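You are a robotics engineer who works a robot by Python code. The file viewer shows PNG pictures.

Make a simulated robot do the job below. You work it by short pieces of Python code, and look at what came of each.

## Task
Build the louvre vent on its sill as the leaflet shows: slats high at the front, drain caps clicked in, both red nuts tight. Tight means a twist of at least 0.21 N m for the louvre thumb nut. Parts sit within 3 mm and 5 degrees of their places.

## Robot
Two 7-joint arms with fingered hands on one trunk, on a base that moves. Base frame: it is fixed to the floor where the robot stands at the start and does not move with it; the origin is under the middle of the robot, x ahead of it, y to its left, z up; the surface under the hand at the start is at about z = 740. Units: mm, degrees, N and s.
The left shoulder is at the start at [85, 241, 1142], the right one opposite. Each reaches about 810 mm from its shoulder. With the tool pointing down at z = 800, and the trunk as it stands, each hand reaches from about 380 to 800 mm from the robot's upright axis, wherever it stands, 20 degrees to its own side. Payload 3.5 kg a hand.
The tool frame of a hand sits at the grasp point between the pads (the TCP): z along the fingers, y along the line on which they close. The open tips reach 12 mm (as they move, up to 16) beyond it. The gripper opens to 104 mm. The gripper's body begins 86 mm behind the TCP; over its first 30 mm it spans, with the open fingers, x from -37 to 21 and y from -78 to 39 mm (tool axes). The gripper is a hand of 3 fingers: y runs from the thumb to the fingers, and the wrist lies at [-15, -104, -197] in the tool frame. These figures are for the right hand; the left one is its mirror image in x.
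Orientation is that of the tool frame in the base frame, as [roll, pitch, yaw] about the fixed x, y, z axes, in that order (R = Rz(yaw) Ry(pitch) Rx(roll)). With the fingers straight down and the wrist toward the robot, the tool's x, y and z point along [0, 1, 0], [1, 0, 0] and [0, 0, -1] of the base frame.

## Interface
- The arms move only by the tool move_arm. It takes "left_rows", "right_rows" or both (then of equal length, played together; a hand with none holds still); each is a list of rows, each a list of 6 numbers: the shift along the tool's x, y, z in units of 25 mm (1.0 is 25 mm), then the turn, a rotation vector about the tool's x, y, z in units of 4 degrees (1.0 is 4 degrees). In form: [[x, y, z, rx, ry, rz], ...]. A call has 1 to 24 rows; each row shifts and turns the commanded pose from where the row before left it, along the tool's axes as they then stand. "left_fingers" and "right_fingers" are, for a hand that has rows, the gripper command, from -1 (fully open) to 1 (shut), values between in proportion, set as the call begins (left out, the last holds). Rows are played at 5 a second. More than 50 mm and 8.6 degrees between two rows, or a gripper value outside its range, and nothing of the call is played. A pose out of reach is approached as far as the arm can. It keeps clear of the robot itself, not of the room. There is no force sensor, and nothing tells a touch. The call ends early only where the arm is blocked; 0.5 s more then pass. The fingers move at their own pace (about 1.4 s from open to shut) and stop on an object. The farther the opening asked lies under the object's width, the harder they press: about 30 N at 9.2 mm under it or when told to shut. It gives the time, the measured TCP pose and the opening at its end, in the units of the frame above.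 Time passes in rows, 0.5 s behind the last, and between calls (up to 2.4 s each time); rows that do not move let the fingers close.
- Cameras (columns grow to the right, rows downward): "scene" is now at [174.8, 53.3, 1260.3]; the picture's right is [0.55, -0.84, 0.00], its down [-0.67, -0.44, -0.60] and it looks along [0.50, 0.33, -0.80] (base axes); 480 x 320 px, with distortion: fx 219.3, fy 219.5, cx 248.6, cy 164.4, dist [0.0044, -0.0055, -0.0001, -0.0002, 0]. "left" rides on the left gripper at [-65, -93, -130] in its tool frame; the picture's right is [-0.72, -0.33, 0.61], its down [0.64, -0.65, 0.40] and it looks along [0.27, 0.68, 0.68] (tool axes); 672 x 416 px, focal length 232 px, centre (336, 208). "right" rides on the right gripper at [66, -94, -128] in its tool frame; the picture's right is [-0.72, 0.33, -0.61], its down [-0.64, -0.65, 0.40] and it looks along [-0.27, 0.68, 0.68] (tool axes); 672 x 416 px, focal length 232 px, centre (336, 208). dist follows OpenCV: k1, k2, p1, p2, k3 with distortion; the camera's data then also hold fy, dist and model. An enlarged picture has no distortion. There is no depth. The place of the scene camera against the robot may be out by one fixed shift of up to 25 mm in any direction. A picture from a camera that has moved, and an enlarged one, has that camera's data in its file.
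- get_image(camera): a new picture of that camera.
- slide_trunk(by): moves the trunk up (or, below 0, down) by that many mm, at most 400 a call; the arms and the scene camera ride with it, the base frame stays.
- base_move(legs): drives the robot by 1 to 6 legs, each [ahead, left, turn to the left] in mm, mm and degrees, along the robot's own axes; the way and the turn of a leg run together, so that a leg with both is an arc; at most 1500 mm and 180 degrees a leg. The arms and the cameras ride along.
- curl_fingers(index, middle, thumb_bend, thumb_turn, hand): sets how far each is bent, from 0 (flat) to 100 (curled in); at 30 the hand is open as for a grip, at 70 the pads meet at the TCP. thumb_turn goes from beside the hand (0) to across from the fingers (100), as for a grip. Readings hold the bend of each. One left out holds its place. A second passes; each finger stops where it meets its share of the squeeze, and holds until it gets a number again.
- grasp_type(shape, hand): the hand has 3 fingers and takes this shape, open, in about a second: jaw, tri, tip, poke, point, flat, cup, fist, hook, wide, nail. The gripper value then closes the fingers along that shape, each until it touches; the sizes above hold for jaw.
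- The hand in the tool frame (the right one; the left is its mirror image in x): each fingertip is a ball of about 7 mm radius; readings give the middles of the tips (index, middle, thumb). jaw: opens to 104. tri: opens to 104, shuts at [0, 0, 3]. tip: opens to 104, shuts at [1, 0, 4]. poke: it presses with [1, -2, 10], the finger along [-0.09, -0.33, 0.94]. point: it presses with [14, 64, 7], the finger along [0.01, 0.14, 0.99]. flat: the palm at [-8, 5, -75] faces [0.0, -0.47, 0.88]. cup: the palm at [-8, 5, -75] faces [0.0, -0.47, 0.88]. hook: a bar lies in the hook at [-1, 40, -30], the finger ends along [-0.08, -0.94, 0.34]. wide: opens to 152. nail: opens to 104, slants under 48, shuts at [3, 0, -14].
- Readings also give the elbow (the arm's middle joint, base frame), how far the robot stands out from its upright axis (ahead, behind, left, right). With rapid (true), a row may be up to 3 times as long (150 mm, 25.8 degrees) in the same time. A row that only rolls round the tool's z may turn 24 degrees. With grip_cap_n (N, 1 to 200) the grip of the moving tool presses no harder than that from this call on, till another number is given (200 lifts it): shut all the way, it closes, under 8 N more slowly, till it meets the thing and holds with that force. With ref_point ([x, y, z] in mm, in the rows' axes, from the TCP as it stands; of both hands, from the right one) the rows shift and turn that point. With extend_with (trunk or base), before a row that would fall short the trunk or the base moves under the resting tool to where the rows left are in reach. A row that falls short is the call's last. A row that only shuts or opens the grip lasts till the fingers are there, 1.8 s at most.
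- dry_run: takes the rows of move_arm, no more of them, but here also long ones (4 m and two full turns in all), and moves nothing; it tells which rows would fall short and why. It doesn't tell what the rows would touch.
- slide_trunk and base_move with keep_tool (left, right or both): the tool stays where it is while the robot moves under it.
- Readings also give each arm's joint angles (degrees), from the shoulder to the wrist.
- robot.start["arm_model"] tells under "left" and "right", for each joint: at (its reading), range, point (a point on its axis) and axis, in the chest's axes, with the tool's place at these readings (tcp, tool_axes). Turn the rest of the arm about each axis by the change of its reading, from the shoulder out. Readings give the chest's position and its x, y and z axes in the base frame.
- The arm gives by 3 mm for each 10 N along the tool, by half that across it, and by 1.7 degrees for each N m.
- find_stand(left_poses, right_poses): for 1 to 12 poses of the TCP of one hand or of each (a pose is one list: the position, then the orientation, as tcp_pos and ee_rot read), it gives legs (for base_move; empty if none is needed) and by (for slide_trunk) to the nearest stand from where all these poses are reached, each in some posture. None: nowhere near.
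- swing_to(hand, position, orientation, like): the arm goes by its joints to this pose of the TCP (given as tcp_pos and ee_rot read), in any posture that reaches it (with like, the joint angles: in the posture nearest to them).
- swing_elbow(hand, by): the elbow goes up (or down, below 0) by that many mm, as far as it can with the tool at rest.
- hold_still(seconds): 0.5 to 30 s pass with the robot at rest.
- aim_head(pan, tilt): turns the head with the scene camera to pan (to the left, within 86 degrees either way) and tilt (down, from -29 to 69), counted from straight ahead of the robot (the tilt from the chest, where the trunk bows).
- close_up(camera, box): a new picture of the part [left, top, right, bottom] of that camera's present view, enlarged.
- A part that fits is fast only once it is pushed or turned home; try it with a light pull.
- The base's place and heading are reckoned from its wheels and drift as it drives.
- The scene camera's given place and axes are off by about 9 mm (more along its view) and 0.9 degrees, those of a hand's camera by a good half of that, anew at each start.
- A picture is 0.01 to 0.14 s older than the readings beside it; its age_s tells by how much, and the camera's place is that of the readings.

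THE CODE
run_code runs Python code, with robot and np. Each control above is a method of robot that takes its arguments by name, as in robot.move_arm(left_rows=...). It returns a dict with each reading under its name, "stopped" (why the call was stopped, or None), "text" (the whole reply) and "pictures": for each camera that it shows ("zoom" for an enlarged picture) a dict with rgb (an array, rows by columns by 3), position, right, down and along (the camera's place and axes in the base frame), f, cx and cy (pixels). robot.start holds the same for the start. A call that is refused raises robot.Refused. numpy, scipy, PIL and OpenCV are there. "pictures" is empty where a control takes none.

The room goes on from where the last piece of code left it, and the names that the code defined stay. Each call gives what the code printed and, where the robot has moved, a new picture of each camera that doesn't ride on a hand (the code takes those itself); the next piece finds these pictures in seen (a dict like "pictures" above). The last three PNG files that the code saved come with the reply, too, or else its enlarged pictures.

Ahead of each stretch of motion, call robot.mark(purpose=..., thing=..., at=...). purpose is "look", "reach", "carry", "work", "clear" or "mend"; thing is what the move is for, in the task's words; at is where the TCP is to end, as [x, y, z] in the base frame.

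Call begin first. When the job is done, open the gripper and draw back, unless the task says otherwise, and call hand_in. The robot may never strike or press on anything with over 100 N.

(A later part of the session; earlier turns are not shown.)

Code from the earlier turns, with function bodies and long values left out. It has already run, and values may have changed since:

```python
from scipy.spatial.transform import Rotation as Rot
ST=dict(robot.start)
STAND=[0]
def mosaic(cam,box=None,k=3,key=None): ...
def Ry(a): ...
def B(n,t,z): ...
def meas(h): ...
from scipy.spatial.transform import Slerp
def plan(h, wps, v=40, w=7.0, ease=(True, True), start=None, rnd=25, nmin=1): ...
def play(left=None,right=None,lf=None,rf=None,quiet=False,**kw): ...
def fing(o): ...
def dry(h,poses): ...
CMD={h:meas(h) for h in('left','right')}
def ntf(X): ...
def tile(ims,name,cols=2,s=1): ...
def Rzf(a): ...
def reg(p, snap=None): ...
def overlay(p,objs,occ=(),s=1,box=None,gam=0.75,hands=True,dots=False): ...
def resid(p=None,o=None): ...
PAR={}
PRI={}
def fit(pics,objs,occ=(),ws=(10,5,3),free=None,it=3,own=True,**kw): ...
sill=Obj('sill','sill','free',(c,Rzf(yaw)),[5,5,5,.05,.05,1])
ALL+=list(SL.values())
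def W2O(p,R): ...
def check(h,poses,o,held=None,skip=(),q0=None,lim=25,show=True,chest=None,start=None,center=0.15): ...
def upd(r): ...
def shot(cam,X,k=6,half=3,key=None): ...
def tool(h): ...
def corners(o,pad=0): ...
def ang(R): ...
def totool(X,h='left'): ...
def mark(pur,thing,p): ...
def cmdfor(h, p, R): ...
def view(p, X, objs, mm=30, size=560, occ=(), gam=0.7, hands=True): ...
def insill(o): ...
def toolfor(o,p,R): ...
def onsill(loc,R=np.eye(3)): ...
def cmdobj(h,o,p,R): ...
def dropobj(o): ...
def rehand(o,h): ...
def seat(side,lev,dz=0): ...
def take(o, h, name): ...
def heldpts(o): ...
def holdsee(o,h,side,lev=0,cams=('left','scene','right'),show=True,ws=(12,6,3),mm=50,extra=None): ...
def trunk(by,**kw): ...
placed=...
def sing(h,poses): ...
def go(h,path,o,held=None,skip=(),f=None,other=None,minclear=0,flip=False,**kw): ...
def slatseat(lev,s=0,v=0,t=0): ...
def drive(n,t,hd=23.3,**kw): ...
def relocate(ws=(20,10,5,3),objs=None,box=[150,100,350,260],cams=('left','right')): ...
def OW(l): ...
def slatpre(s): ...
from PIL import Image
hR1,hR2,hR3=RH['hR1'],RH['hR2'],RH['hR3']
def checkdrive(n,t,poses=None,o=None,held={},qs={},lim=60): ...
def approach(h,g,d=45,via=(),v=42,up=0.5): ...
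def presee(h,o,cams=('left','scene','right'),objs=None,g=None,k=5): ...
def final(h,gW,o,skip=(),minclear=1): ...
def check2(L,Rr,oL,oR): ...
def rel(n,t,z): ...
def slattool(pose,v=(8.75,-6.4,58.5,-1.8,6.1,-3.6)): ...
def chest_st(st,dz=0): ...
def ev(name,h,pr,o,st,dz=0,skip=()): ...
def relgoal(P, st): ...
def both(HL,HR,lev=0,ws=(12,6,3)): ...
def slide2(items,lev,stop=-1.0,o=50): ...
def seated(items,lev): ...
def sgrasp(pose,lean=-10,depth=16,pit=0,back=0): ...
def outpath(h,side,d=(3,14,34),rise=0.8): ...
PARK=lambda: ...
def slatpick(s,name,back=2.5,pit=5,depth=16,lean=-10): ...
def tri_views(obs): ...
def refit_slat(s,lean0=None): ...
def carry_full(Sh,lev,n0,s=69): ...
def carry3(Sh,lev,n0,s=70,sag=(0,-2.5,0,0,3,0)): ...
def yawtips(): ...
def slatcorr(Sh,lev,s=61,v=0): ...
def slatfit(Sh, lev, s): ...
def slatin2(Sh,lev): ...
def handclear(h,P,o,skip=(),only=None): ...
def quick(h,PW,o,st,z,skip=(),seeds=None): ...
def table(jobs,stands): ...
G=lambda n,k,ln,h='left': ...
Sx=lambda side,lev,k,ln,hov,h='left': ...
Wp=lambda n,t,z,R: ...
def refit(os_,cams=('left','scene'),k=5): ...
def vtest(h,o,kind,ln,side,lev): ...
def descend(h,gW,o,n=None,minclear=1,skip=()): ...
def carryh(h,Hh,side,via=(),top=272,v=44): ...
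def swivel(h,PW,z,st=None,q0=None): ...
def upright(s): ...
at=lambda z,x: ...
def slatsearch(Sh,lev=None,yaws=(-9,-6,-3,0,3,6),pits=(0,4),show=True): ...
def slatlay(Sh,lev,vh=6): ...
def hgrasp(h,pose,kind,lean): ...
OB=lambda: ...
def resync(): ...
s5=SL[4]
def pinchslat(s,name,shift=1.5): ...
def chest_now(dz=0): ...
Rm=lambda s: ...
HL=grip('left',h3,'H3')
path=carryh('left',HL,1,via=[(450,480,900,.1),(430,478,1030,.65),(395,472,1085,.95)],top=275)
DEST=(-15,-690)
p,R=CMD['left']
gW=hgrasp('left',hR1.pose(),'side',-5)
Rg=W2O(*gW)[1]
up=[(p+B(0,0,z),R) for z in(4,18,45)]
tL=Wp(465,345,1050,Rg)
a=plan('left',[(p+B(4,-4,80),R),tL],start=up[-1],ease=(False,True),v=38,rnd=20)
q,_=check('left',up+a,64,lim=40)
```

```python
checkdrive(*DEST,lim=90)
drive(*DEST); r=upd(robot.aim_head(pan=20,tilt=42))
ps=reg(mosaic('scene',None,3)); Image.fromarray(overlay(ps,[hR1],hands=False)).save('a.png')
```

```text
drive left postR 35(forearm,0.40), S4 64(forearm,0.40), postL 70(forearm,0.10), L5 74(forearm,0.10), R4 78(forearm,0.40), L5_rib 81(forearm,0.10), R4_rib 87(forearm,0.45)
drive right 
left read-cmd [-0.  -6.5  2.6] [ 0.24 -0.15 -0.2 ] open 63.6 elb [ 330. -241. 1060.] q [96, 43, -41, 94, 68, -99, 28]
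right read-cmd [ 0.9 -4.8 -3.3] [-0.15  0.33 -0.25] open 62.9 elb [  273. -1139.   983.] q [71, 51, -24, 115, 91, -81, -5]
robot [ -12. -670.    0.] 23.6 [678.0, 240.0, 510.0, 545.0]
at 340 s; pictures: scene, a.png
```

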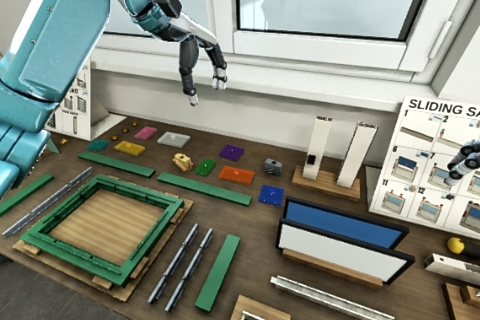

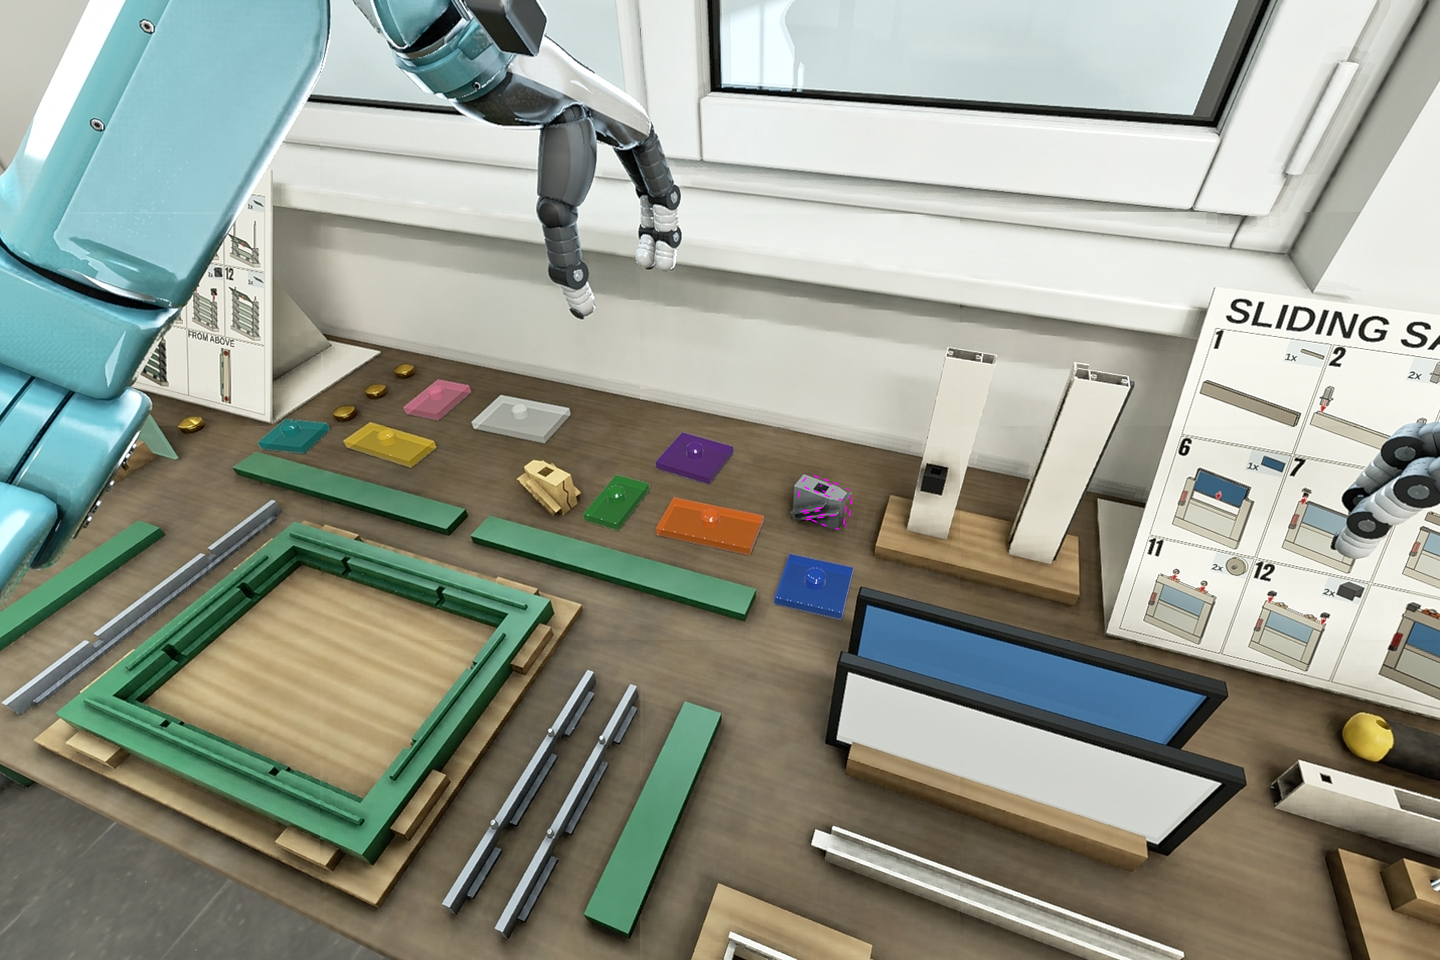

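```python
k='stand%d'%STAND[0]; dropobj(hR1); PRI[hR1.pn]=(PAR[hR1.pn].copy(),np.array([.5,.5,.7]))
ps=shot('scene',corners(hR1),6,8); pl=shot('left',corners(hR1),6,10)
fit([ps,pl],[hR1],ws=(30,15,8,4,3),free=[k],seg=20); fit([ps,pl],[hR1],ws=(4,3),free=[k,ps['d'],pl['d'],hR1.pn],seg=20); print(PAR[k],resid(o='hR1')); resync()
tile([view(p,hR1.pose()[0]+[0,0,20],[hR1],45,480) for p in (ps,pl)],'b.png',2)
gW=hgrasp('left',hR1.pose(),'side',-5); g=W2O(*gW)
path=plan('left',[(g[0]+B(-25,10,140),g[1]),(g[0]+[0,0,70],g[1]),(g[0]+[0,0,26],g[1])],v=42)
check('left',path+[g],34,lim=70); print(dry('left',path+[g])[:200])
```

```text
[  8.81 -11.09  -0.13] ['scene_158/hR1 n41 med0.15 in88%', 'left_158/hR1 n69 med0.09 in88%']
true-cmd [-0.95 -0.22  2.38  0.15 -0.14 -0.15]
true-cmd [ 0.95  0.22 -1.96 -0.13  0.25 -0.09]
left 11 rows; ikerr 0.0; margin 22 (j6 row 0); q [83, 16, -60, 48, 54, -55, 18] elb [378, -371, 975]; hR1_rib -2(finger,10), hR1 5(thumb,10), table 25(finger,10), otile 29(thumb,10), btile 42(thumb,10), wsill 48(finger,7), wboard 64(finger,10)
every row is in reach
left fingertips at the last pose, as now bent (base frame): [[922.0, -184.0, 776.0], [920.0, -167.0, 775.0], [845.0, -194.0, 776.0]]
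at 340 s; pictures: scene, b.png
```

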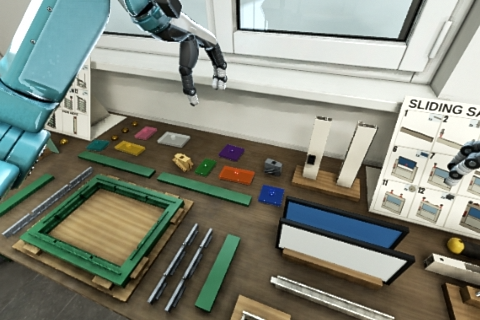

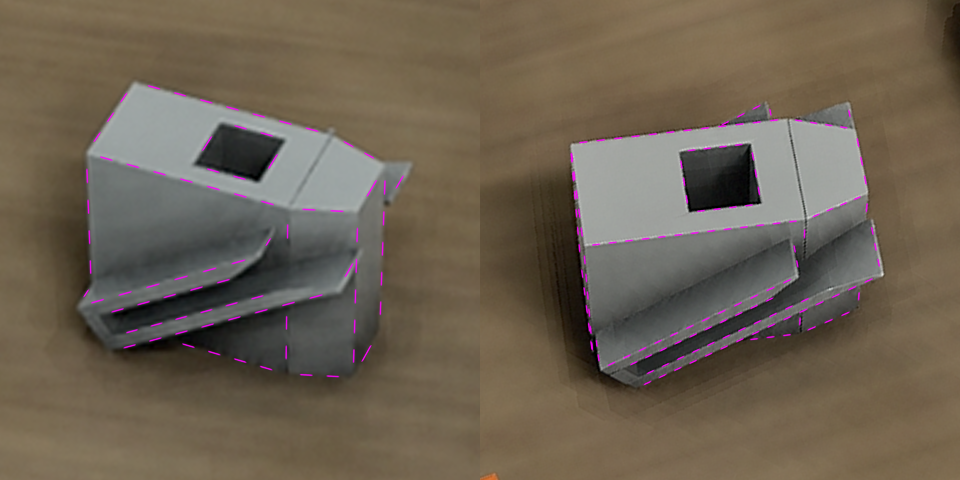

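```python
gW=hgrasp('left',hR1.pose(),'side',-12); g=W2O(*gW)
path=plan('left',[(g[0]+B(-40,12,135),g[1]),(g[0]+B(-3,0,65),g[1]),(g[0]+[0,0,26],g[1])],v=42)
go('left',path,34,f=fing(34),minclear=4); presee('left',hR1,cams=('left','scene')); print(ST['left_fingertips'])
```

```text
left 10 rows; ikerr 0.0; margin 22 (j6 row 0); q [84, 18, -58, 48, 62, -56, 15] elb [378, -360, 984]; hR1 12(finger,9), hR1_rib 19(finger,9)
left read-cmd [ 0.3 -1.7  2.8] [ 0.24 -0.15 -0.13] open 35.6 elb [ 376. -370.  971.] q [82, 16, -48, 48, 54, -60, 12]
true-cmd [-0.67 -1.11  2.43  0.19 -0.01 -0.19]
['left_159/hR1 n107 med0.16 in91%', 'scene_159/hR1 n38 med0.15 in89%']
[[-6.3, 23.7, 4.1], [10.8, 23.5, 3.7], [-0.6, -25.3, 3.6]]
at 343 s; pictures: scene, b.png
```

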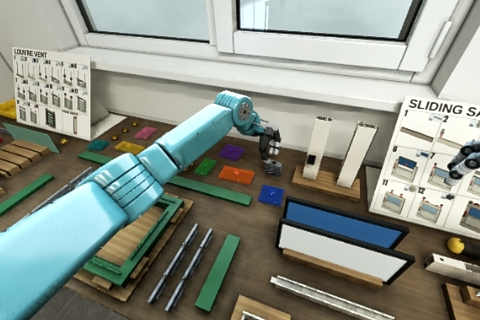

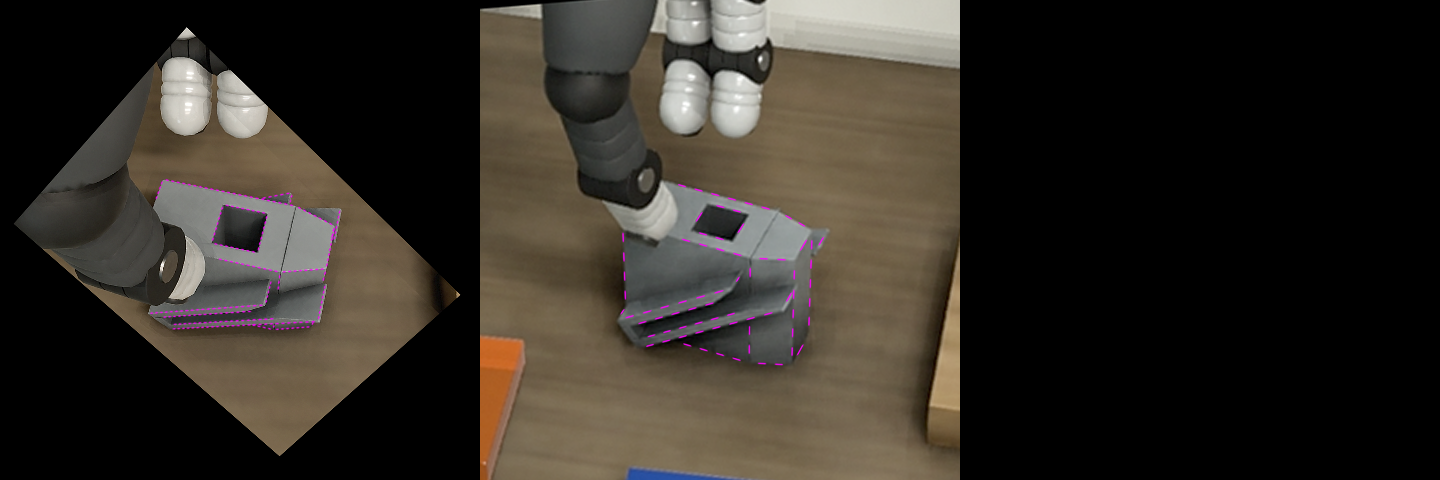

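```python
final('left',gW,35,skip=('hR1',))
play(left=[CMD['left']]*3,lf=1,grip_cap_n=16,quiet=True); print('opening',ST['left_opening'],ST['left_fingertips'])
HL=take(hR1,'left','HR1'); pl=shot('left',corners(HL),5,6); fit([pl],[HL],ALL,ws=(14,7,3),seg=14); print(PAR[HL.pn],ang(HL.pose()[1]),resid(o=HL.name)); tile([view(pl,HL.pose()[0]+[0,0,22],[HL],45,500)],'a.png',1)
DEST=(-114,98); tL=relgoal(toolfor(HL,*seat(-1,0,288)),DEST); tL=(tL[0]-[0,0,125],tL[1]); p,R=CMD['left']; sl=Slerp([0,1],Rot.from_matrix([R,tL[1]]))
up=[(p+[0,0,z],R) for z in(4,16,38)]; path=up+plan('left',[(p+B(-45,0,110),sl(.2).as_matrix()),tL],start=up[-1],ease=(False,True),v=42,w=7.6)
q,_=check('left',path,22,heldpts(HL),lim=70); print(dry('left',path)[:100],sing('left',path))
```

```text
left 4 rows; ikerr 0.0; margin 38 (j2 row 3); q [80, 15, -50, 44, 56, -55, 10] elb [374, -374, 965]; table 21(finger,3)
left read-cmd [ 0.6 -1.   4.3] [ 0.42 -0.16 -0.32] open 35.6 elb [ 373. -376.  963.] q [80, 15, -48, 45, 54, -56, 10]
opening 18.5 [[-6.1, 17.1, 3.6], [11.0, 14.9, 4.2], [0.4, -16.7, 2.1]]
[-4.96 -2.68 37.64 -2.92 -0.49 -1.01] [  -2.92   -0.52 -102.86] ['left_161/HR1 n186 med0.26 in91%']
left 15 rows; ikerr 0.0; margin 27 (j6 row 14); q [91, 40, -55, 98, 113, -88, -26] elb [341, -257, 1030]; table -0(held,0), otile 26(held,0), wboard 41(held,0), btile 47(thumb,0), wsill 54(finger,2), prack 58(held,8), wposts 59(held,4)
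every row is in reach
left fingertips at the last pose, as now bent (base frame): [[645.0, -341.0, 9 [642, 640, 637, 619, 604, 591, 578, 566, 556, 548, 541, 535, 530, 527, 526]
at 346 s; pictures: scene, a.png
```

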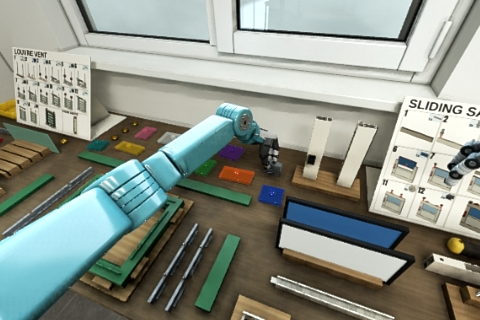

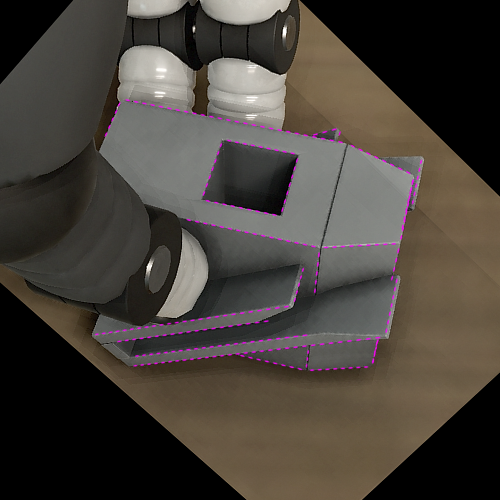

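```python
mark('carry','slat holder',W2O(*toolfor(HL,*seat(-1,4)))[0]); go('left',path,22,heldpts(HL),skip=('table',))
trunk(125,keep_tool='right'); rehand(HL,'left'); pl=shot('left',corners(HL),5,6); fit([pl],[HL],ALL,ws=(14,7,3),seg=14); print(PAR[HL.pn],ntf(HL.pose()[0]),ang(HL.pose()[1]),resid(o=HL.name))
checkdrive(*DEST,held={'left':heldpts(HL)},lim=100); tile([view(pl,HL.pose()[0]+[0,0,22],[HL],45,500)],'a.png',1)
```

```text
left 15 rows; ikerr 0.0; margin 27 (j6 row 14); q [91, 40, -55, 98, 113, -88, -26] elb [341, -257, 1030]; 
left read-cmd [0.4 0.  1.8] [ 0.5  -0.28 -0.1 ] open 18.5 elb [ 349. -284.  988.] q [82, 32, -38, 98, 103, -100, -22]
left read-cmd [-0.9 -1.2  1.2] [ 0.42 -0.09  0.1 ] open 18.5 elb [ 321. -322. 1115.] q [75, 24, -34, 85, 96, -105, -29]
right read-cmd [ 1.  -0.2 -2.4] [-0.15  0.33 -0.01] open 62.9 elb [  209. -1131.  1060.] q [50, 49, -30, 107, 83, -67, -20]
chest [298.8, -600.7, 1201.3] 7.5 [-296.0, 458.0]
[-2.85 -2.25 38.71 -2.28  3.22  1.34] [ 454.  -569.1 1056.7] [   0.45    3.85 -178.11] ['left_163/HR1 n167 med0.41 in84%']
drive left postR 42(held,1.00), postL 99(forearm,1.00)
drive right
at 352 s; pictures: scene, a.png
```

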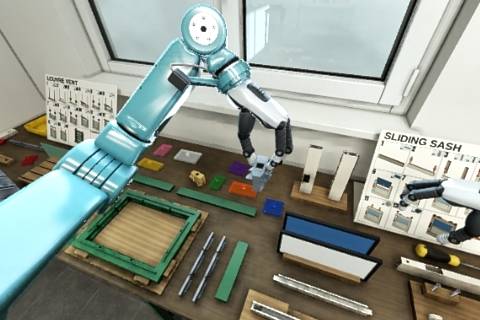

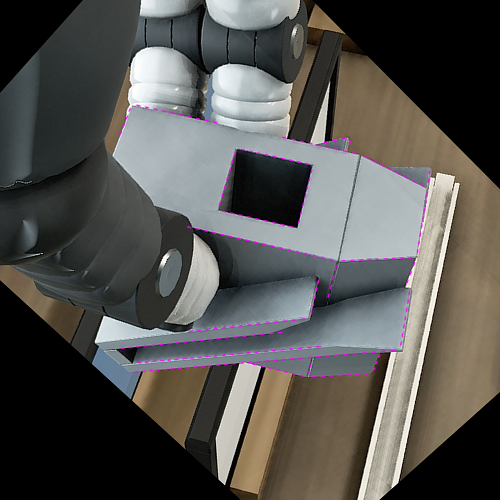

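```python
drive(*DEST); ps=relocate(ws=(30,15,8,4,3),objs=OB(),box=[130,100,350,280]); resync(); print(ST['left_fingertips'])
ps=holdsee(HL,'left',-1,ws=(16,8,4,3),mm=60)
```

```text
left read-cmd [0.3 1.9 1.3] [ 0.42 -0.09  0.  ] open 18.6 elb [ 217.  451. 1115.] q [75, 24, -34, 85, 96, -105, -29]
right read-cmd [ 0.5  3.9 -2.9] [-0.17  0.23 -0.21] open 62.9 elb [ 106. -356. 1061.] q [50, 49, -30, 107, 83, -67, -20]
robot [-117.  102.    0.] 23.8 [581.0, 240.0, 427.0, 535.0]
stand9 [ 2.46 -6.21 -0.03] [array([ 0. , -0.5, -0. , -0. ,  0. , -0. ]), array([ 0.3, -0.3, -0.1, -0.1,  0. , -0.1]), array([-0.3,  0.6, -0.7, -0. ,  0.1,  0.1])]
true-cmd [-0.39 -1.23  0.73  0.3  -0.16 -0.07]
true-cmd [ 0.39  1.23 -2.53 -0.18  0.32 -0.17]
[[-6.3, 14.8, 2.7], [10.6, 14.1, 3.8], [-1.2, -16.9, 1.6]]
true-cmd [-0.34 -0.91  1.03  0.23 -0.13 -0.07]
in hand [-2.72 -2.7  38.86 -4.02  3.95  2.16] in sill (array([  -0.8 , -126.25,  287.35]), array([  -1.16,    4.59, -176.49])) ['left_164/HR1 n137 med0.43 in93%', 'scene_164/HR1 n80 med0.51 in82%', 'right_164/HR1 n19 med0.66 in89%']
at 357 s; pictures: scene, b.png
```

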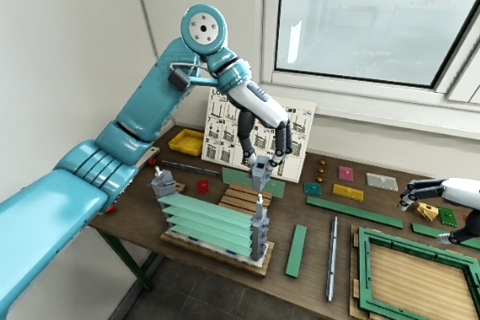

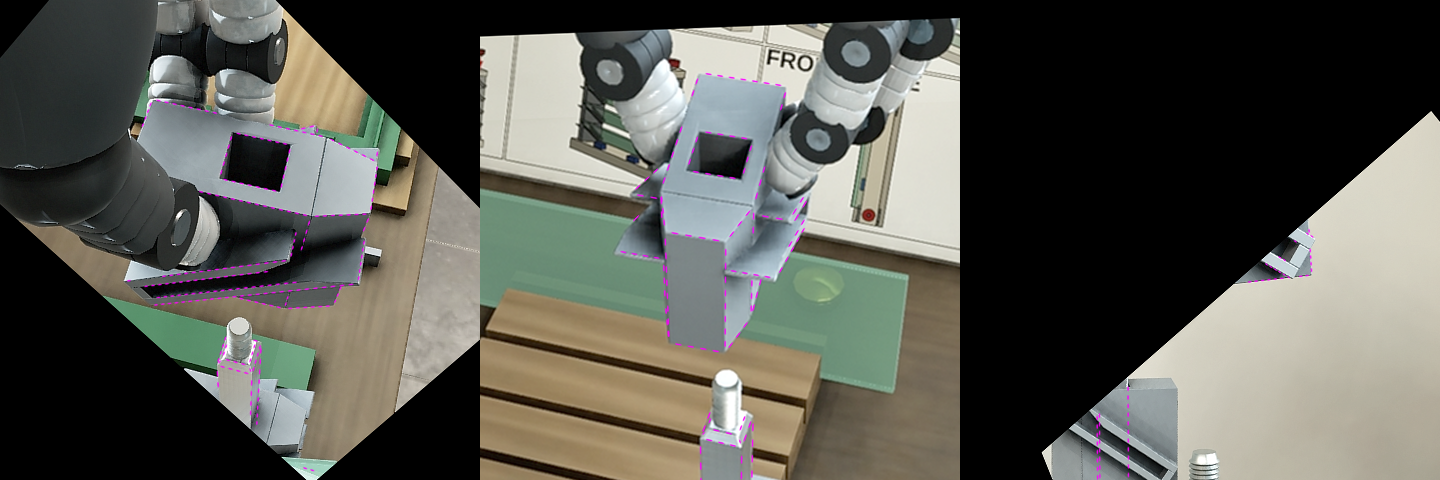

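```python
g=cmdobj('left',HL,*seat(-1,0,252)); go('left',plan('left',[g],v=14,w=2.5,nmin=4),20,heldpts(HL)); print(ST['left_fingertips'])
ps=holdsee(HL,'left',-1,ws=(12,6,3),mm=50)
```

```text
left 5 rows; ikerr 0.0; margin 16 (j6 row 0); q [82, 31, -57, 78, 112, -93, -40] elb [214, 480, 1143]; postR 11(held,4)
left read-cmd [ 0.2 -0.7  0.5] [ 0.33 -0.38  0.08] open 18.6 elb [ 214.  460. 1110.] q [75, 26, -43, 78, 102, -101, -37]
[[-6.3, 14.8, 2.7], [10.6, 14.1, 3.8], [-1.2, -16.9, 1.6]]
true-cmd [-0.86 -1.06  0.87  0.18 -0.35  0.1 ]
in hand [-2.34 -2.51 39.33 -3.9   3.99  1.54] in sill (array([  -0.19, -128.29,  251.26]), array([  0.26,   0.25, 179.56])) ['left_165/HR1 n136 med0.42 in90%', 'scene_165/HR1 n72 med0.47 in75%', 'right_165/HR1 n105 med0.45 in82%']
at 358 s; pictures: scene, b.png
```

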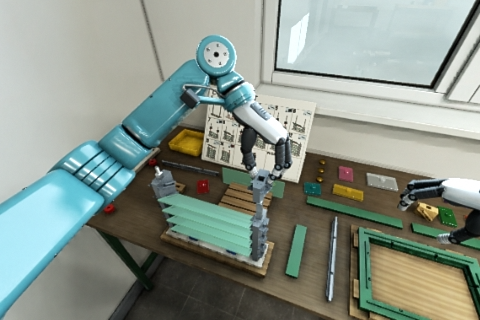

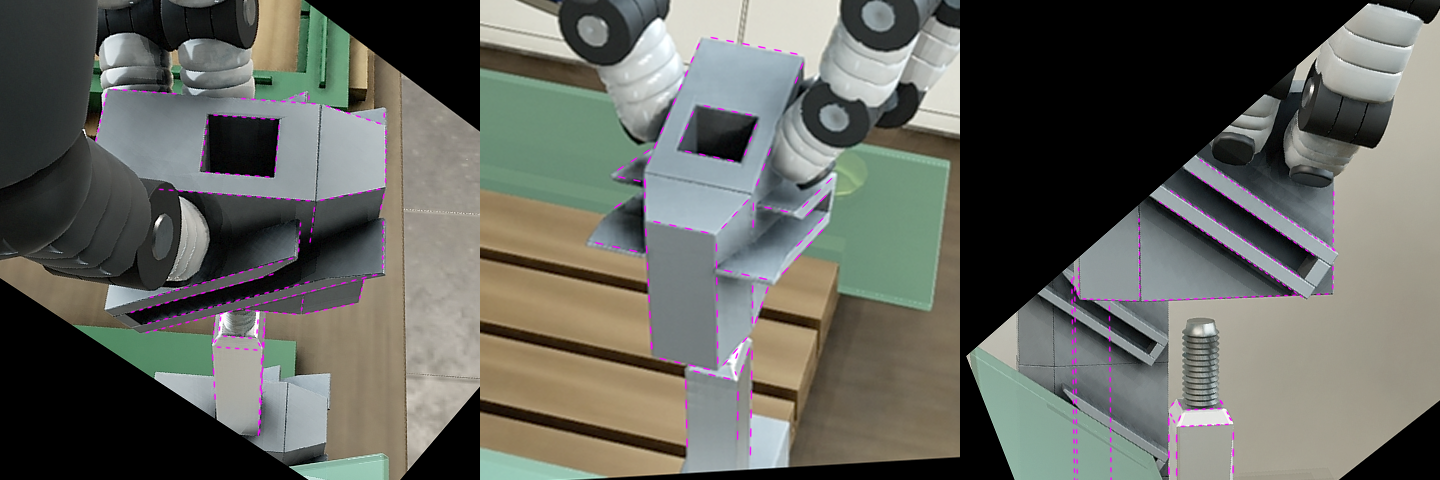

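```python
g=W2O(*toolfor(HL,*seat(-1,4))); q,b=check('left',plan('left',[g],v=20),20,lim=70,center=0); assert b['postL'][0]>25
slide2([('left',HL,-1)],4,o=20); seated([('left',HL,-1)],4)
```

```text
left 6 rows; ikerr 0.3; margin 14 (j6 row 0); q [67, 27, -45, 78, 98, -95, -44] elb [198, 464, 1074]; postR 3(finger,2), R4 25(finger,5), R4_rib 35(finger,5), S4 42(thumb,5), postL 58(forearm,5), R3 67(finger,5)
left 12 rows; ikerr 0.0; margin 17 (j6 row 0); q [74, 32, -59, 77, 108, -88, -46] elb [202, 481, 1103]; postR 3(finger,11)
left read-cmd [-0.5 -1.   1.8] [ 0.5  -0.16  0.1 ] open 18.6 elb [ 206.  461. 1096.] q [72, 27, -44, 79, 100, -99, -39]
left read-cmd [ 0.2 -0.2  1.8] [ 0.5  -0.16  0.1 ] open 18.6 elb [ 197.  462. 1072.] q [67, 27, -45, 78, 97, -96, -44]
left in sill (array([   0.64, -126.82,  168.7 ]), array([ -0.5 ,  -0.  , 179.77])) ['left_167/HR1 n125 med0.44 in85%', 'scene_167/HR1 n56 med0.47 in82%']
at 361 s; pictures: scene, b.png
```

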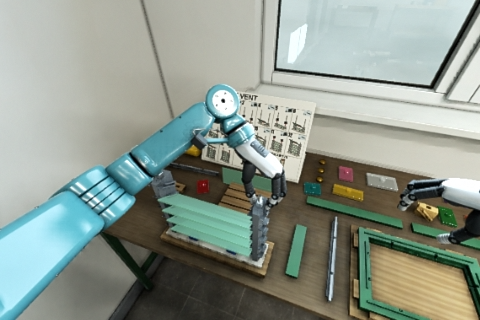

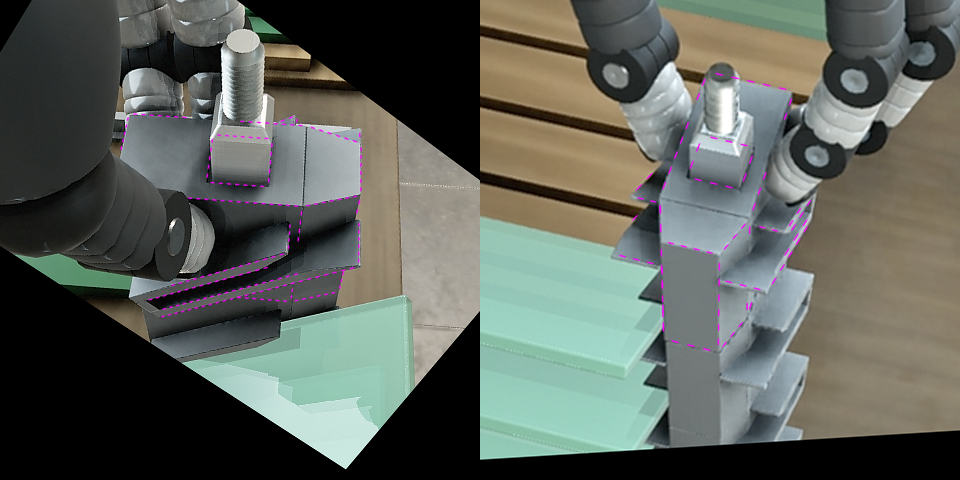

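```python
R5=placed('R5',-1,4); pu,Ru,off=upright(s5); gW=sgrasp((pu,Ru),-10,16.5,4,0); gS=W2O(*gW); print(off,swivel('left',gW,ST['chest position'][2]))
p,R=CMD['left']; sl=Slerp([0,1],Rot.from_matrix([R,gS[1]])); Rm=lambda s:sl(s).as_matrix()
out=[(p+B(a,0,b),R) for a,b in((2,3),(12,10),(32,14))]
a=plan('left',[(p+B(80,15,10),Rm(.2)),Wp(530,285,940,Rm(.85)),(gS[0]+[0,0,85],gS[1])],start=out[-1],ease=(False,True),v=40,w=7.6,rnd=25)
b=plan('left',[(gS[0]+[0,0,27],gS[1]),gS],start=a[-1],v=25)
q,_=check('left',out+a+b,34,lim=45); check('left',out+a+b,34,lim=45,center=0); print(dry('left',out+a+b)[:200],sing('left',out+a))
```

```text
-0.028507934939424107 ([(-145, (241, 401, 1154), 51), (-119, (229, 425, 1127), 31), (-82, (211, 434, 1082), 10), (-45, (194, 413, 1038), 22), (-9, (186, 366, 1012), 52), (25, (190, 311, 1018), 65), (60, (205, 272, 1052), 34), (97, (225, 263, 1099), 34)], 45)
left 21 rows; ikerr 0.0; margin 22 (j6 row 2); q [62, 20, -52, 46, 46, -41, 22] elb [197, 426, 1046]; R5_rib -2(thumb,0), R5 5(finger,1), postR 10(finger,0), postL 11(forearm,18), slat5 15(finger,20), L5_rib 16(forearm,20), L5 16(forearm,20), S4 18(forearm,20), R4 27(finger,0), rack 31(thumb,20), R4_rib 36(finger,0), L4 44(forearm,20)
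left 21 rows; ikerr 0.2; margin 17 (j6 row 2); q [62, 19, -49, 46, 44, -41, 21] elb [196, 423, 1042]; R5_rib -2(thumb,0), R5 5(finger,1), postR 10(finger,0), postL 13(forearm,18), slat5 15(finger,20), S4 15(forearm,20), L5_rib 16(forearm,20), L5 16(forearm,20), R4 27(finger,0), rack 31(thumb,20), R4_rib 36(finger,0), L4 44(forearm,20)
every row is in reach
left fingertips at the last pose, as now bent (base frame): [[422.0, 523.0, 810.0], [415.0, 538.0, 806.0], [391.0, 516.0, 807.0]] [581, 589, 606, 602, 598, 591, 581, 573, 566, 561, 558, 558, 560, 573, 591, 600]
at 361 s; pictures: scene
```

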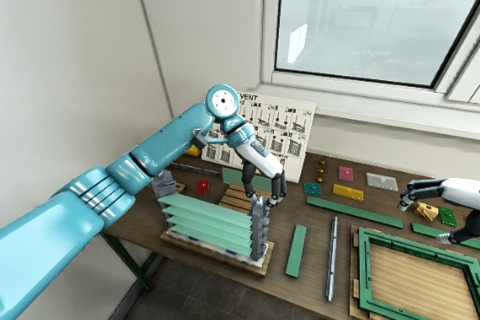

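```python
gW=sgrasp((pu,Ru),-3,16.5,3,0); gS=W2O(*gW); sl=Slerp([0,1],Rot.from_matrix([R,gS[1]])); Rm=lambda s:sl(s).as_matrix()
a=plan('left',[(p+B(80,15,10),Rm(.2)),Wp(530,285,940,Rm(.85)),(gS[0]+[0,0,85],gS[1])],start=out[-1],ease=(False,True),v=40,w=7.6,rnd=25)
b=plan('left',[(gS[0]+[0,0,29],gS[1])],start=a[-1],v=25)
check('left',out+a+b+[gS],12,lim=45,center=0); assert dry('left',out+a+b+[gS]).startswith('every')
mark('reach','glass slat',gS[0]); go('left',[CMD['left']]*2+out+a,34,f=fing(34),skip=('R5',),minclear=2); dropobj(HL)
go('left',b,12,f=fing(12),minclear=4); slatpre(s5); print(ST['left_fingertips'])
g=cmdfor('left',*gW); print((g[0]-CMD['left'][0]).round(1)); check('left',[(g[0]+[0,0,z],g[1]) for z in(20,10,0)],11,center=0);
```

```text
left 22 rows; ikerr 0.1; margin 17 (j6 row 2); q [63, 18, -53, 46, 36, -45, 26] elb [202, 413, 1048]; R5_rib -7(finger,0), R5 -6(finger,1), postR -1(finger,0), slat5 4(thumb,21), S4 22(forearm,21), R4 24(finger,0), postL 28(forearm,19), L5_rib 32(forearm,21), rack 32(thumb,21), L5 33(forearm,21), R4_rib 35(finger,0)
left 19 rows; ikerr 0.0; margin 22 (j6 row 0); q [71, 25, -59, 60, 42, -56, 33] elb [209, 448, 1084]; postR 10(finger,0)
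left read-cmd [1.1 0.4 3.3] [ 0.13 -0.05 -0.05] open 34.8 elb [ 207.  437. 1069.] q [68, 23, -50, 60, 37, -59, 29]
left 4 rows; ikerr 0.0; margin 43 (j2 row 3); q [64, 20, -52, 52, 36, -50, 28] elb [202, 425, 1054]; slat5 9(finger,3)
left read-cmd [-0.5  1.3  3.4] [ 0.26 -0.1  -0.34] open 11.4 elb [ 200.  424. 1053.] q [64, 20, -51, 52, 35, -51, 27]
true-cmd [-0.09  0.31  2.76  0.32 -0.23 -0.2 ]
slat top in tool [ 1.1 -1.  18.5] ['left_169/slat5 n30 med2.74 in17%']
[[-5.6, 10.8, 3.6], [10.7, 12.7, 4.1], [0.0, -10.9, 2.0]]
[  0.1  -0.3 -31.8]
left 3 rows; ikerr 0.2; margin 40 (j2 row 2); q [63, 17, -51, 45, 36, -45, 25] elb [202, 410, 1046]; slat5 3(finger,2), S4 20(forearm,2)
at 367 s; pictures: scene, b.png
```

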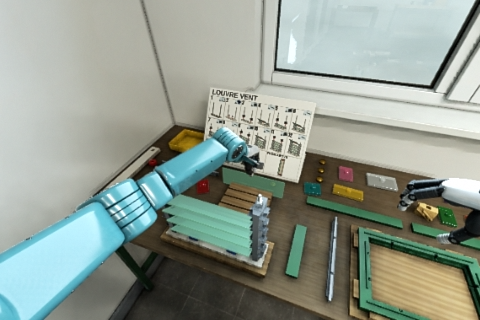

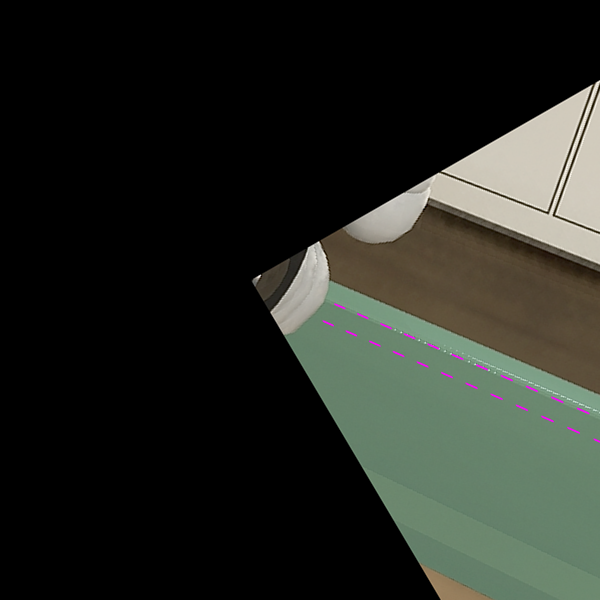

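```python
refit_slat(s5,4); pu,Ru,off=upright(s5); print(off,totool(s5.pose()[0]+s5.pose()[1]@[0,0,74.6]))
```

```text
slat5 [581.  307.7 746.5] [-0.37  3.04 -0.79] ['left_169/slat5 n45 med0.52 in64%', 'scene_169/slat5 n38 med0.37 in87%', 'right_169/slat5 n32 med0.57 in69%']
3.4736149460828405 [ 1.3  2.2 18.1]
at 367 s; pictures: b.png
```

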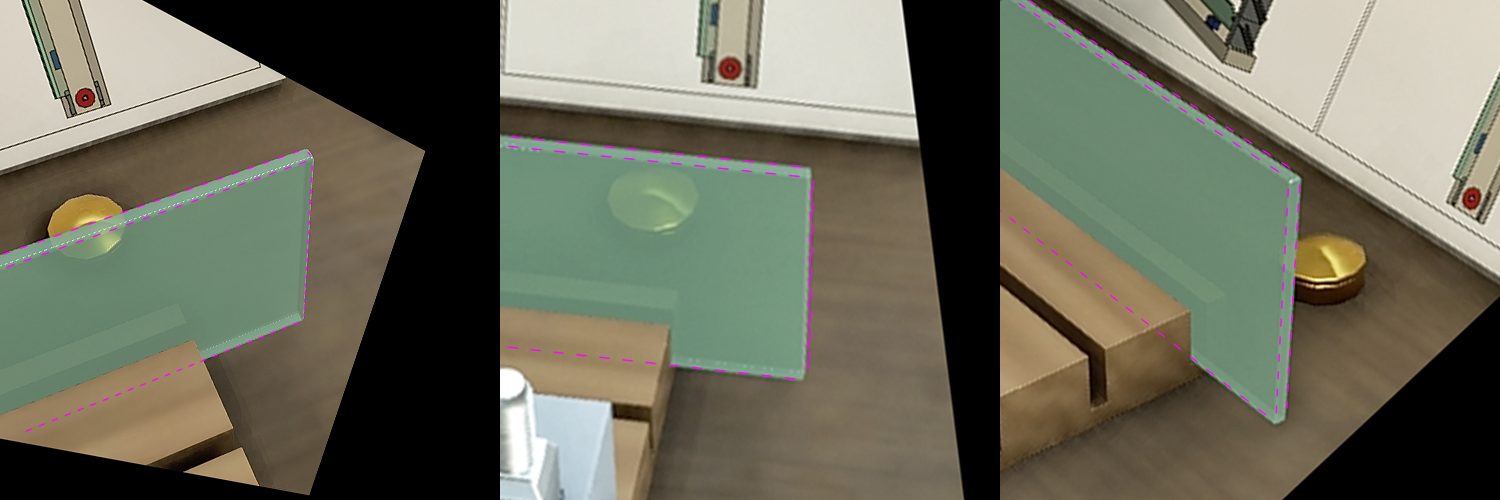

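```python
gW=sgrasp((pu,Ru),-3,16.5,3,0); g=cmdfor('left',*gW); ex=W2O(pu,Ru)[1][:,0]; e0=meas('left')[0]-CMD['left'][0]
go('left',[(g[0]+[0,0,z]+ex*x,g[1]) for z,x in((27,2.5),(19,3.8),(10,3.6),(3,3),(0,2.5))],17,f=fing(17),minclear=0); d=meas('left')[0]-CMD['left'][0]-e0; print('deflection',d.round(1))
if d[2]<3: Sh=pinchslat(s5,'Sh5',shift=-2.5)
```

```text
left 5 rows; ikerr 0.0; margin 39 (j2 row 4); q [63, 16, -51, 43, 36, -45, 25] elb [204, 407, 1048]; slat5 6(thumb,2), S4 22(forearm,4)
left read-cmd [-0.6 -0.1  2.9] [ 0.37 -0.1  -0.01] open 15.1 elb [ 203.  408. 1047.] q [63, 16, -51, 44, 36, -45, 25]
deflection [-0.2 -1.5 -0.5]
left read-cmd [-0.4  0.9  2.1] [ 0.37 -0.1  -0.01] open 0.1 elb [ 201.  411. 1046.] q [63, 17, -51, 46, 35, -46, 25]
0.1 [[-6.2, 6.0, 4.8], [10.7, 8.3, 4.3], [0.0, -10.0, 2.8]]
true-cmd [-0.38  0.71  2.53  0.37 -0.15 -0.03]
in hand [ 3.27 -2.86 62.02  0.33  0.47  0.13] in sill (array([232.95, -29.77, -24.04]), array([ 0.05, -0.87,  0.05])) ['left_171/Sh5 n46 med0.41 in63%', 'scene_171/Sh5 n18 med0.33 in89%', 'right_171/Sh5 n26 med0.40 in81%']
at 370 s; pictures: scene, b.png
```

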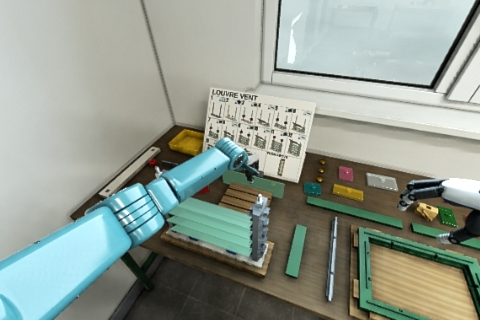

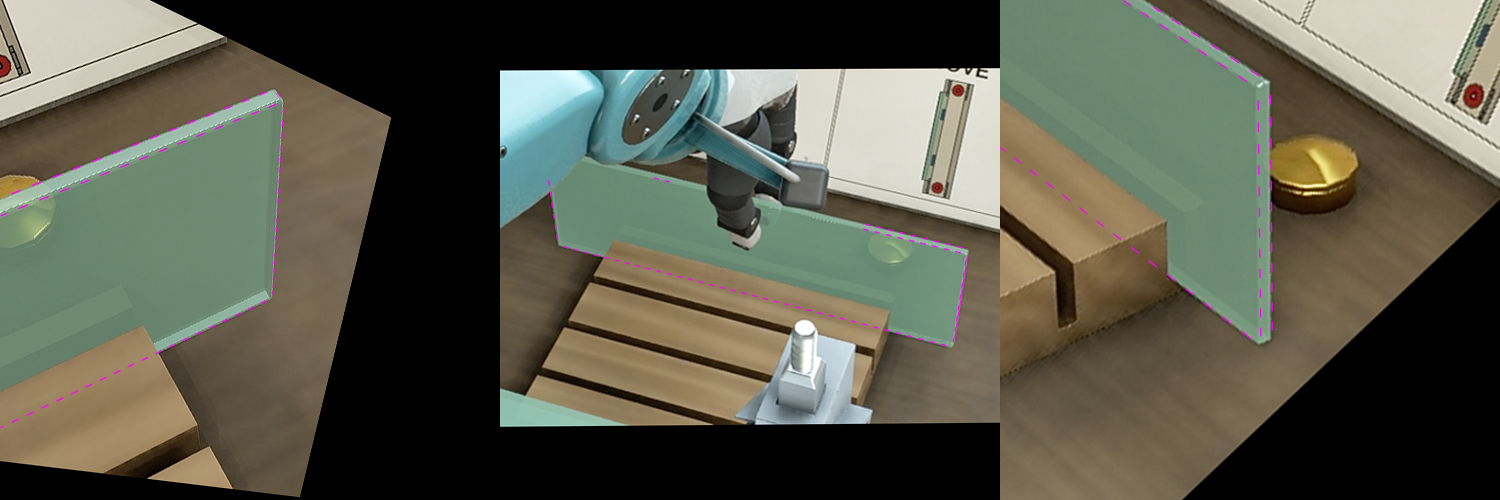

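```python
p,R=CMD['left']; lift=[(p+[0,0,z],R) for z in(3,11,24)]+plan('left',[(p+[0,0,75]-ex*12,R),(p+[0,0,100]-ex*62,R)],start=(p+[0,0,24],R),ease=(False,True),v=30)
mark('carry','glass slat',W2O(*toolfor(Sh,*slatseat(4)))[0])
go('left',lift,4,heldpts(Sh),skip=('rack',),minclear=3); trunk(188,keep_tool='right'); print(ST['left_fingertips'],yawtips())
r=upd(robot.hold_still(seconds=0.5)) if False else None
P=slatsearch(Sh,pits=(0,),yaws=(-6,-3,0,3,6))
def carry4(Sh,lev,n0,s=70,sag=(0,-4,0,0,4,0)):
    P=lambda n,t,z,yaw,pit:W2O(*toolfor(Sh,*onsill([n,t,z],Rzf(yaw)@Ry(-pit))))
    w=[P(60,-8,266,0,8),P(-10,0,264,0,25),P(-42,0,250,0,45)]
    old=PAR[Sh.pn].copy(); PAR[Sh.pn]+=sag
    w.append(W2O(*toolfor(Sh,*slatseat(lev,s+9,8)))); last=W2O(*toolfor(Sh,*slatseat(lev,s,1))); PAR[Sh.pn]=old
    return plan('left',w,rnd=18,v=32,w=6.5)+[last]
path=carry4(Sh,4,insill(Sh)[0][0]); check('left',path,4,heldpts(Sh),lim=30); print(dry('left',path)[:200],sing('left',path))
```

```text
left 8 rows; ikerr 0.0; margin 40 (j2 row 0); q [62, 34, -53, 84, 37, -67, 41] elb [173, 492, 1060]; table 4(held,0), S4 22(forearm,0)
left read-cmd [-1.3  0.2  3.7] [ 0.37 -0.1   0.09] open 0.1 elb [ 175.  491. 1056.] q [61, 33, -51, 84, 36, -68, 40]
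left read-cmd [0.9 0.1 2.1] [ 0.2   0.05 -0.12] open 0.2 elb [ 148.  435. 1220.] q [52, 20, -34, 71, 27, -70, 24]
right read-cmd [-0.2  0.9 -3.1] [-0.15  0.33 -0.14] open 62.9 elb [  58. -306. 1187.] q [33, 37, -37, 81, 83, -51, -49]
chest [-141.7, 50.5, 1388.9] 1.6 [-483.0, 271.0]
[[-2.2, 6.4, 3.4], [11.0, 5.6, 3.8], [0.5, -5.7, 3.4]] 3.4682292589171513
true-cmd [ 0.02  0.92  1.57  0.25 -0.02 -0.14]
[(82, np.float64(7.0)), (59, np.float64(5.2)), (37, np.float64(0.0)), (33, np.float64(-3.3)), (30, np.float64(-6.0))]
in sill (array([169.54, -30.04, 263.89]), array([ 0.27, -0.07,  6.86]))
[ 3.16 -4.35 61.02  0.68  1.09  7.06] ['left_173/Sh5 n32 med0.35 in62%', 'scene_173/Sh5 n37 med0.88 in57%', 'right_173/Sh5 n53 med0.47 in79%']
left 15 rows; ikerr 0.2; margin 11 (j4 row 7); q [-11, 51, -47, 108, -101, -55, 129] elb [-114, 564, 1182]; L5 13(held,14), R5 14(held,14), postR 19(held,7), postL 19(held,7), L5_rib 21(held,14), R5_rib 22(held,14)
every row is in reach
left fingertips at the last pose, as now bent (base frame): [[106.0, 425.0, 1029.0], [103.0, 438.0, 1028.0], [99.0, 427.0, 1017.0]] [573, 545, 512, 480, 448, 418, 393, 380, 380, 386, 399, 421, 441, 452, 461]
at 376 s; pictures: scene, b.png
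```

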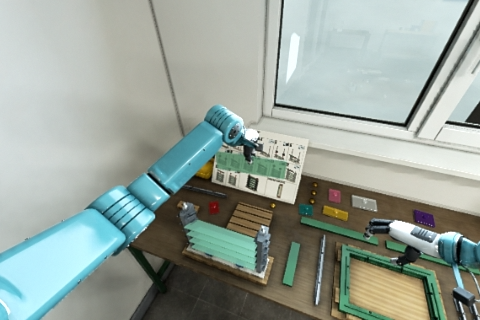

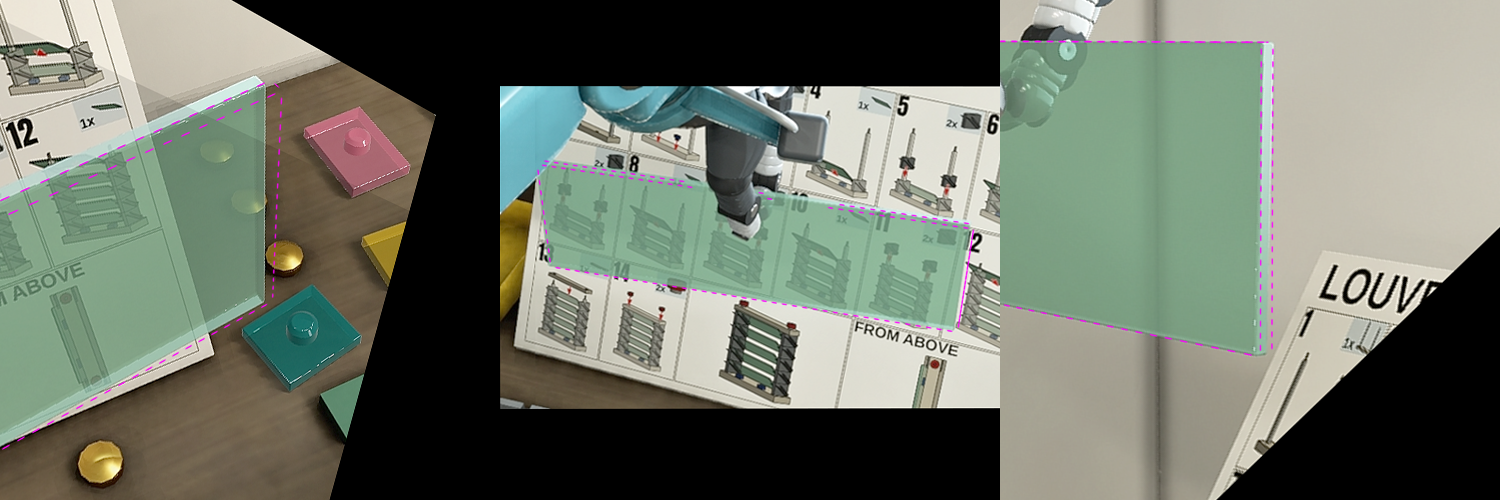

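```python
PAR[Sh.pn][0]=5; P=slatsearch(Sh,pits=(0,),yaws=(7,8,9,10,11))
T=tool('left')[0]; X=np.array([T+[0,0,35],T-[0,0,25],T+B(45,0,0),T-B(30,0,0)])
Q=[shot('left',X,4,25),shot('scene',X,6,10),shot('right',X,6,15)]; tile([view(p,T+B(3,0,5),[Sh],32,480,occ=[sill]) for p in Q],'a.png',3)
```

```text
true-cmd [-0.05  0.92  1.55  0.26 -0.03 -0.14]
[(119, np.float64(7.2)), (119, np.float64(7.2)), (102, np.float64(7.2)), (63, np.float64(8.1)), (63, np.float64(8.8))]
in sill (array([169.75, -28.02, 263.95]), array([0.22, 1.43, 6.99]))
[ 5.15 -4.09 60.86  0.55  2.6   7.18] ['left_173/Sh5 n52 med0.52 in83%', 'scene_173/Sh5 n40 med0.29 in90%', 'right_173/Sh5 n56 med0.47 in73%']
at 376 s; pictures: b.png, a.png
```

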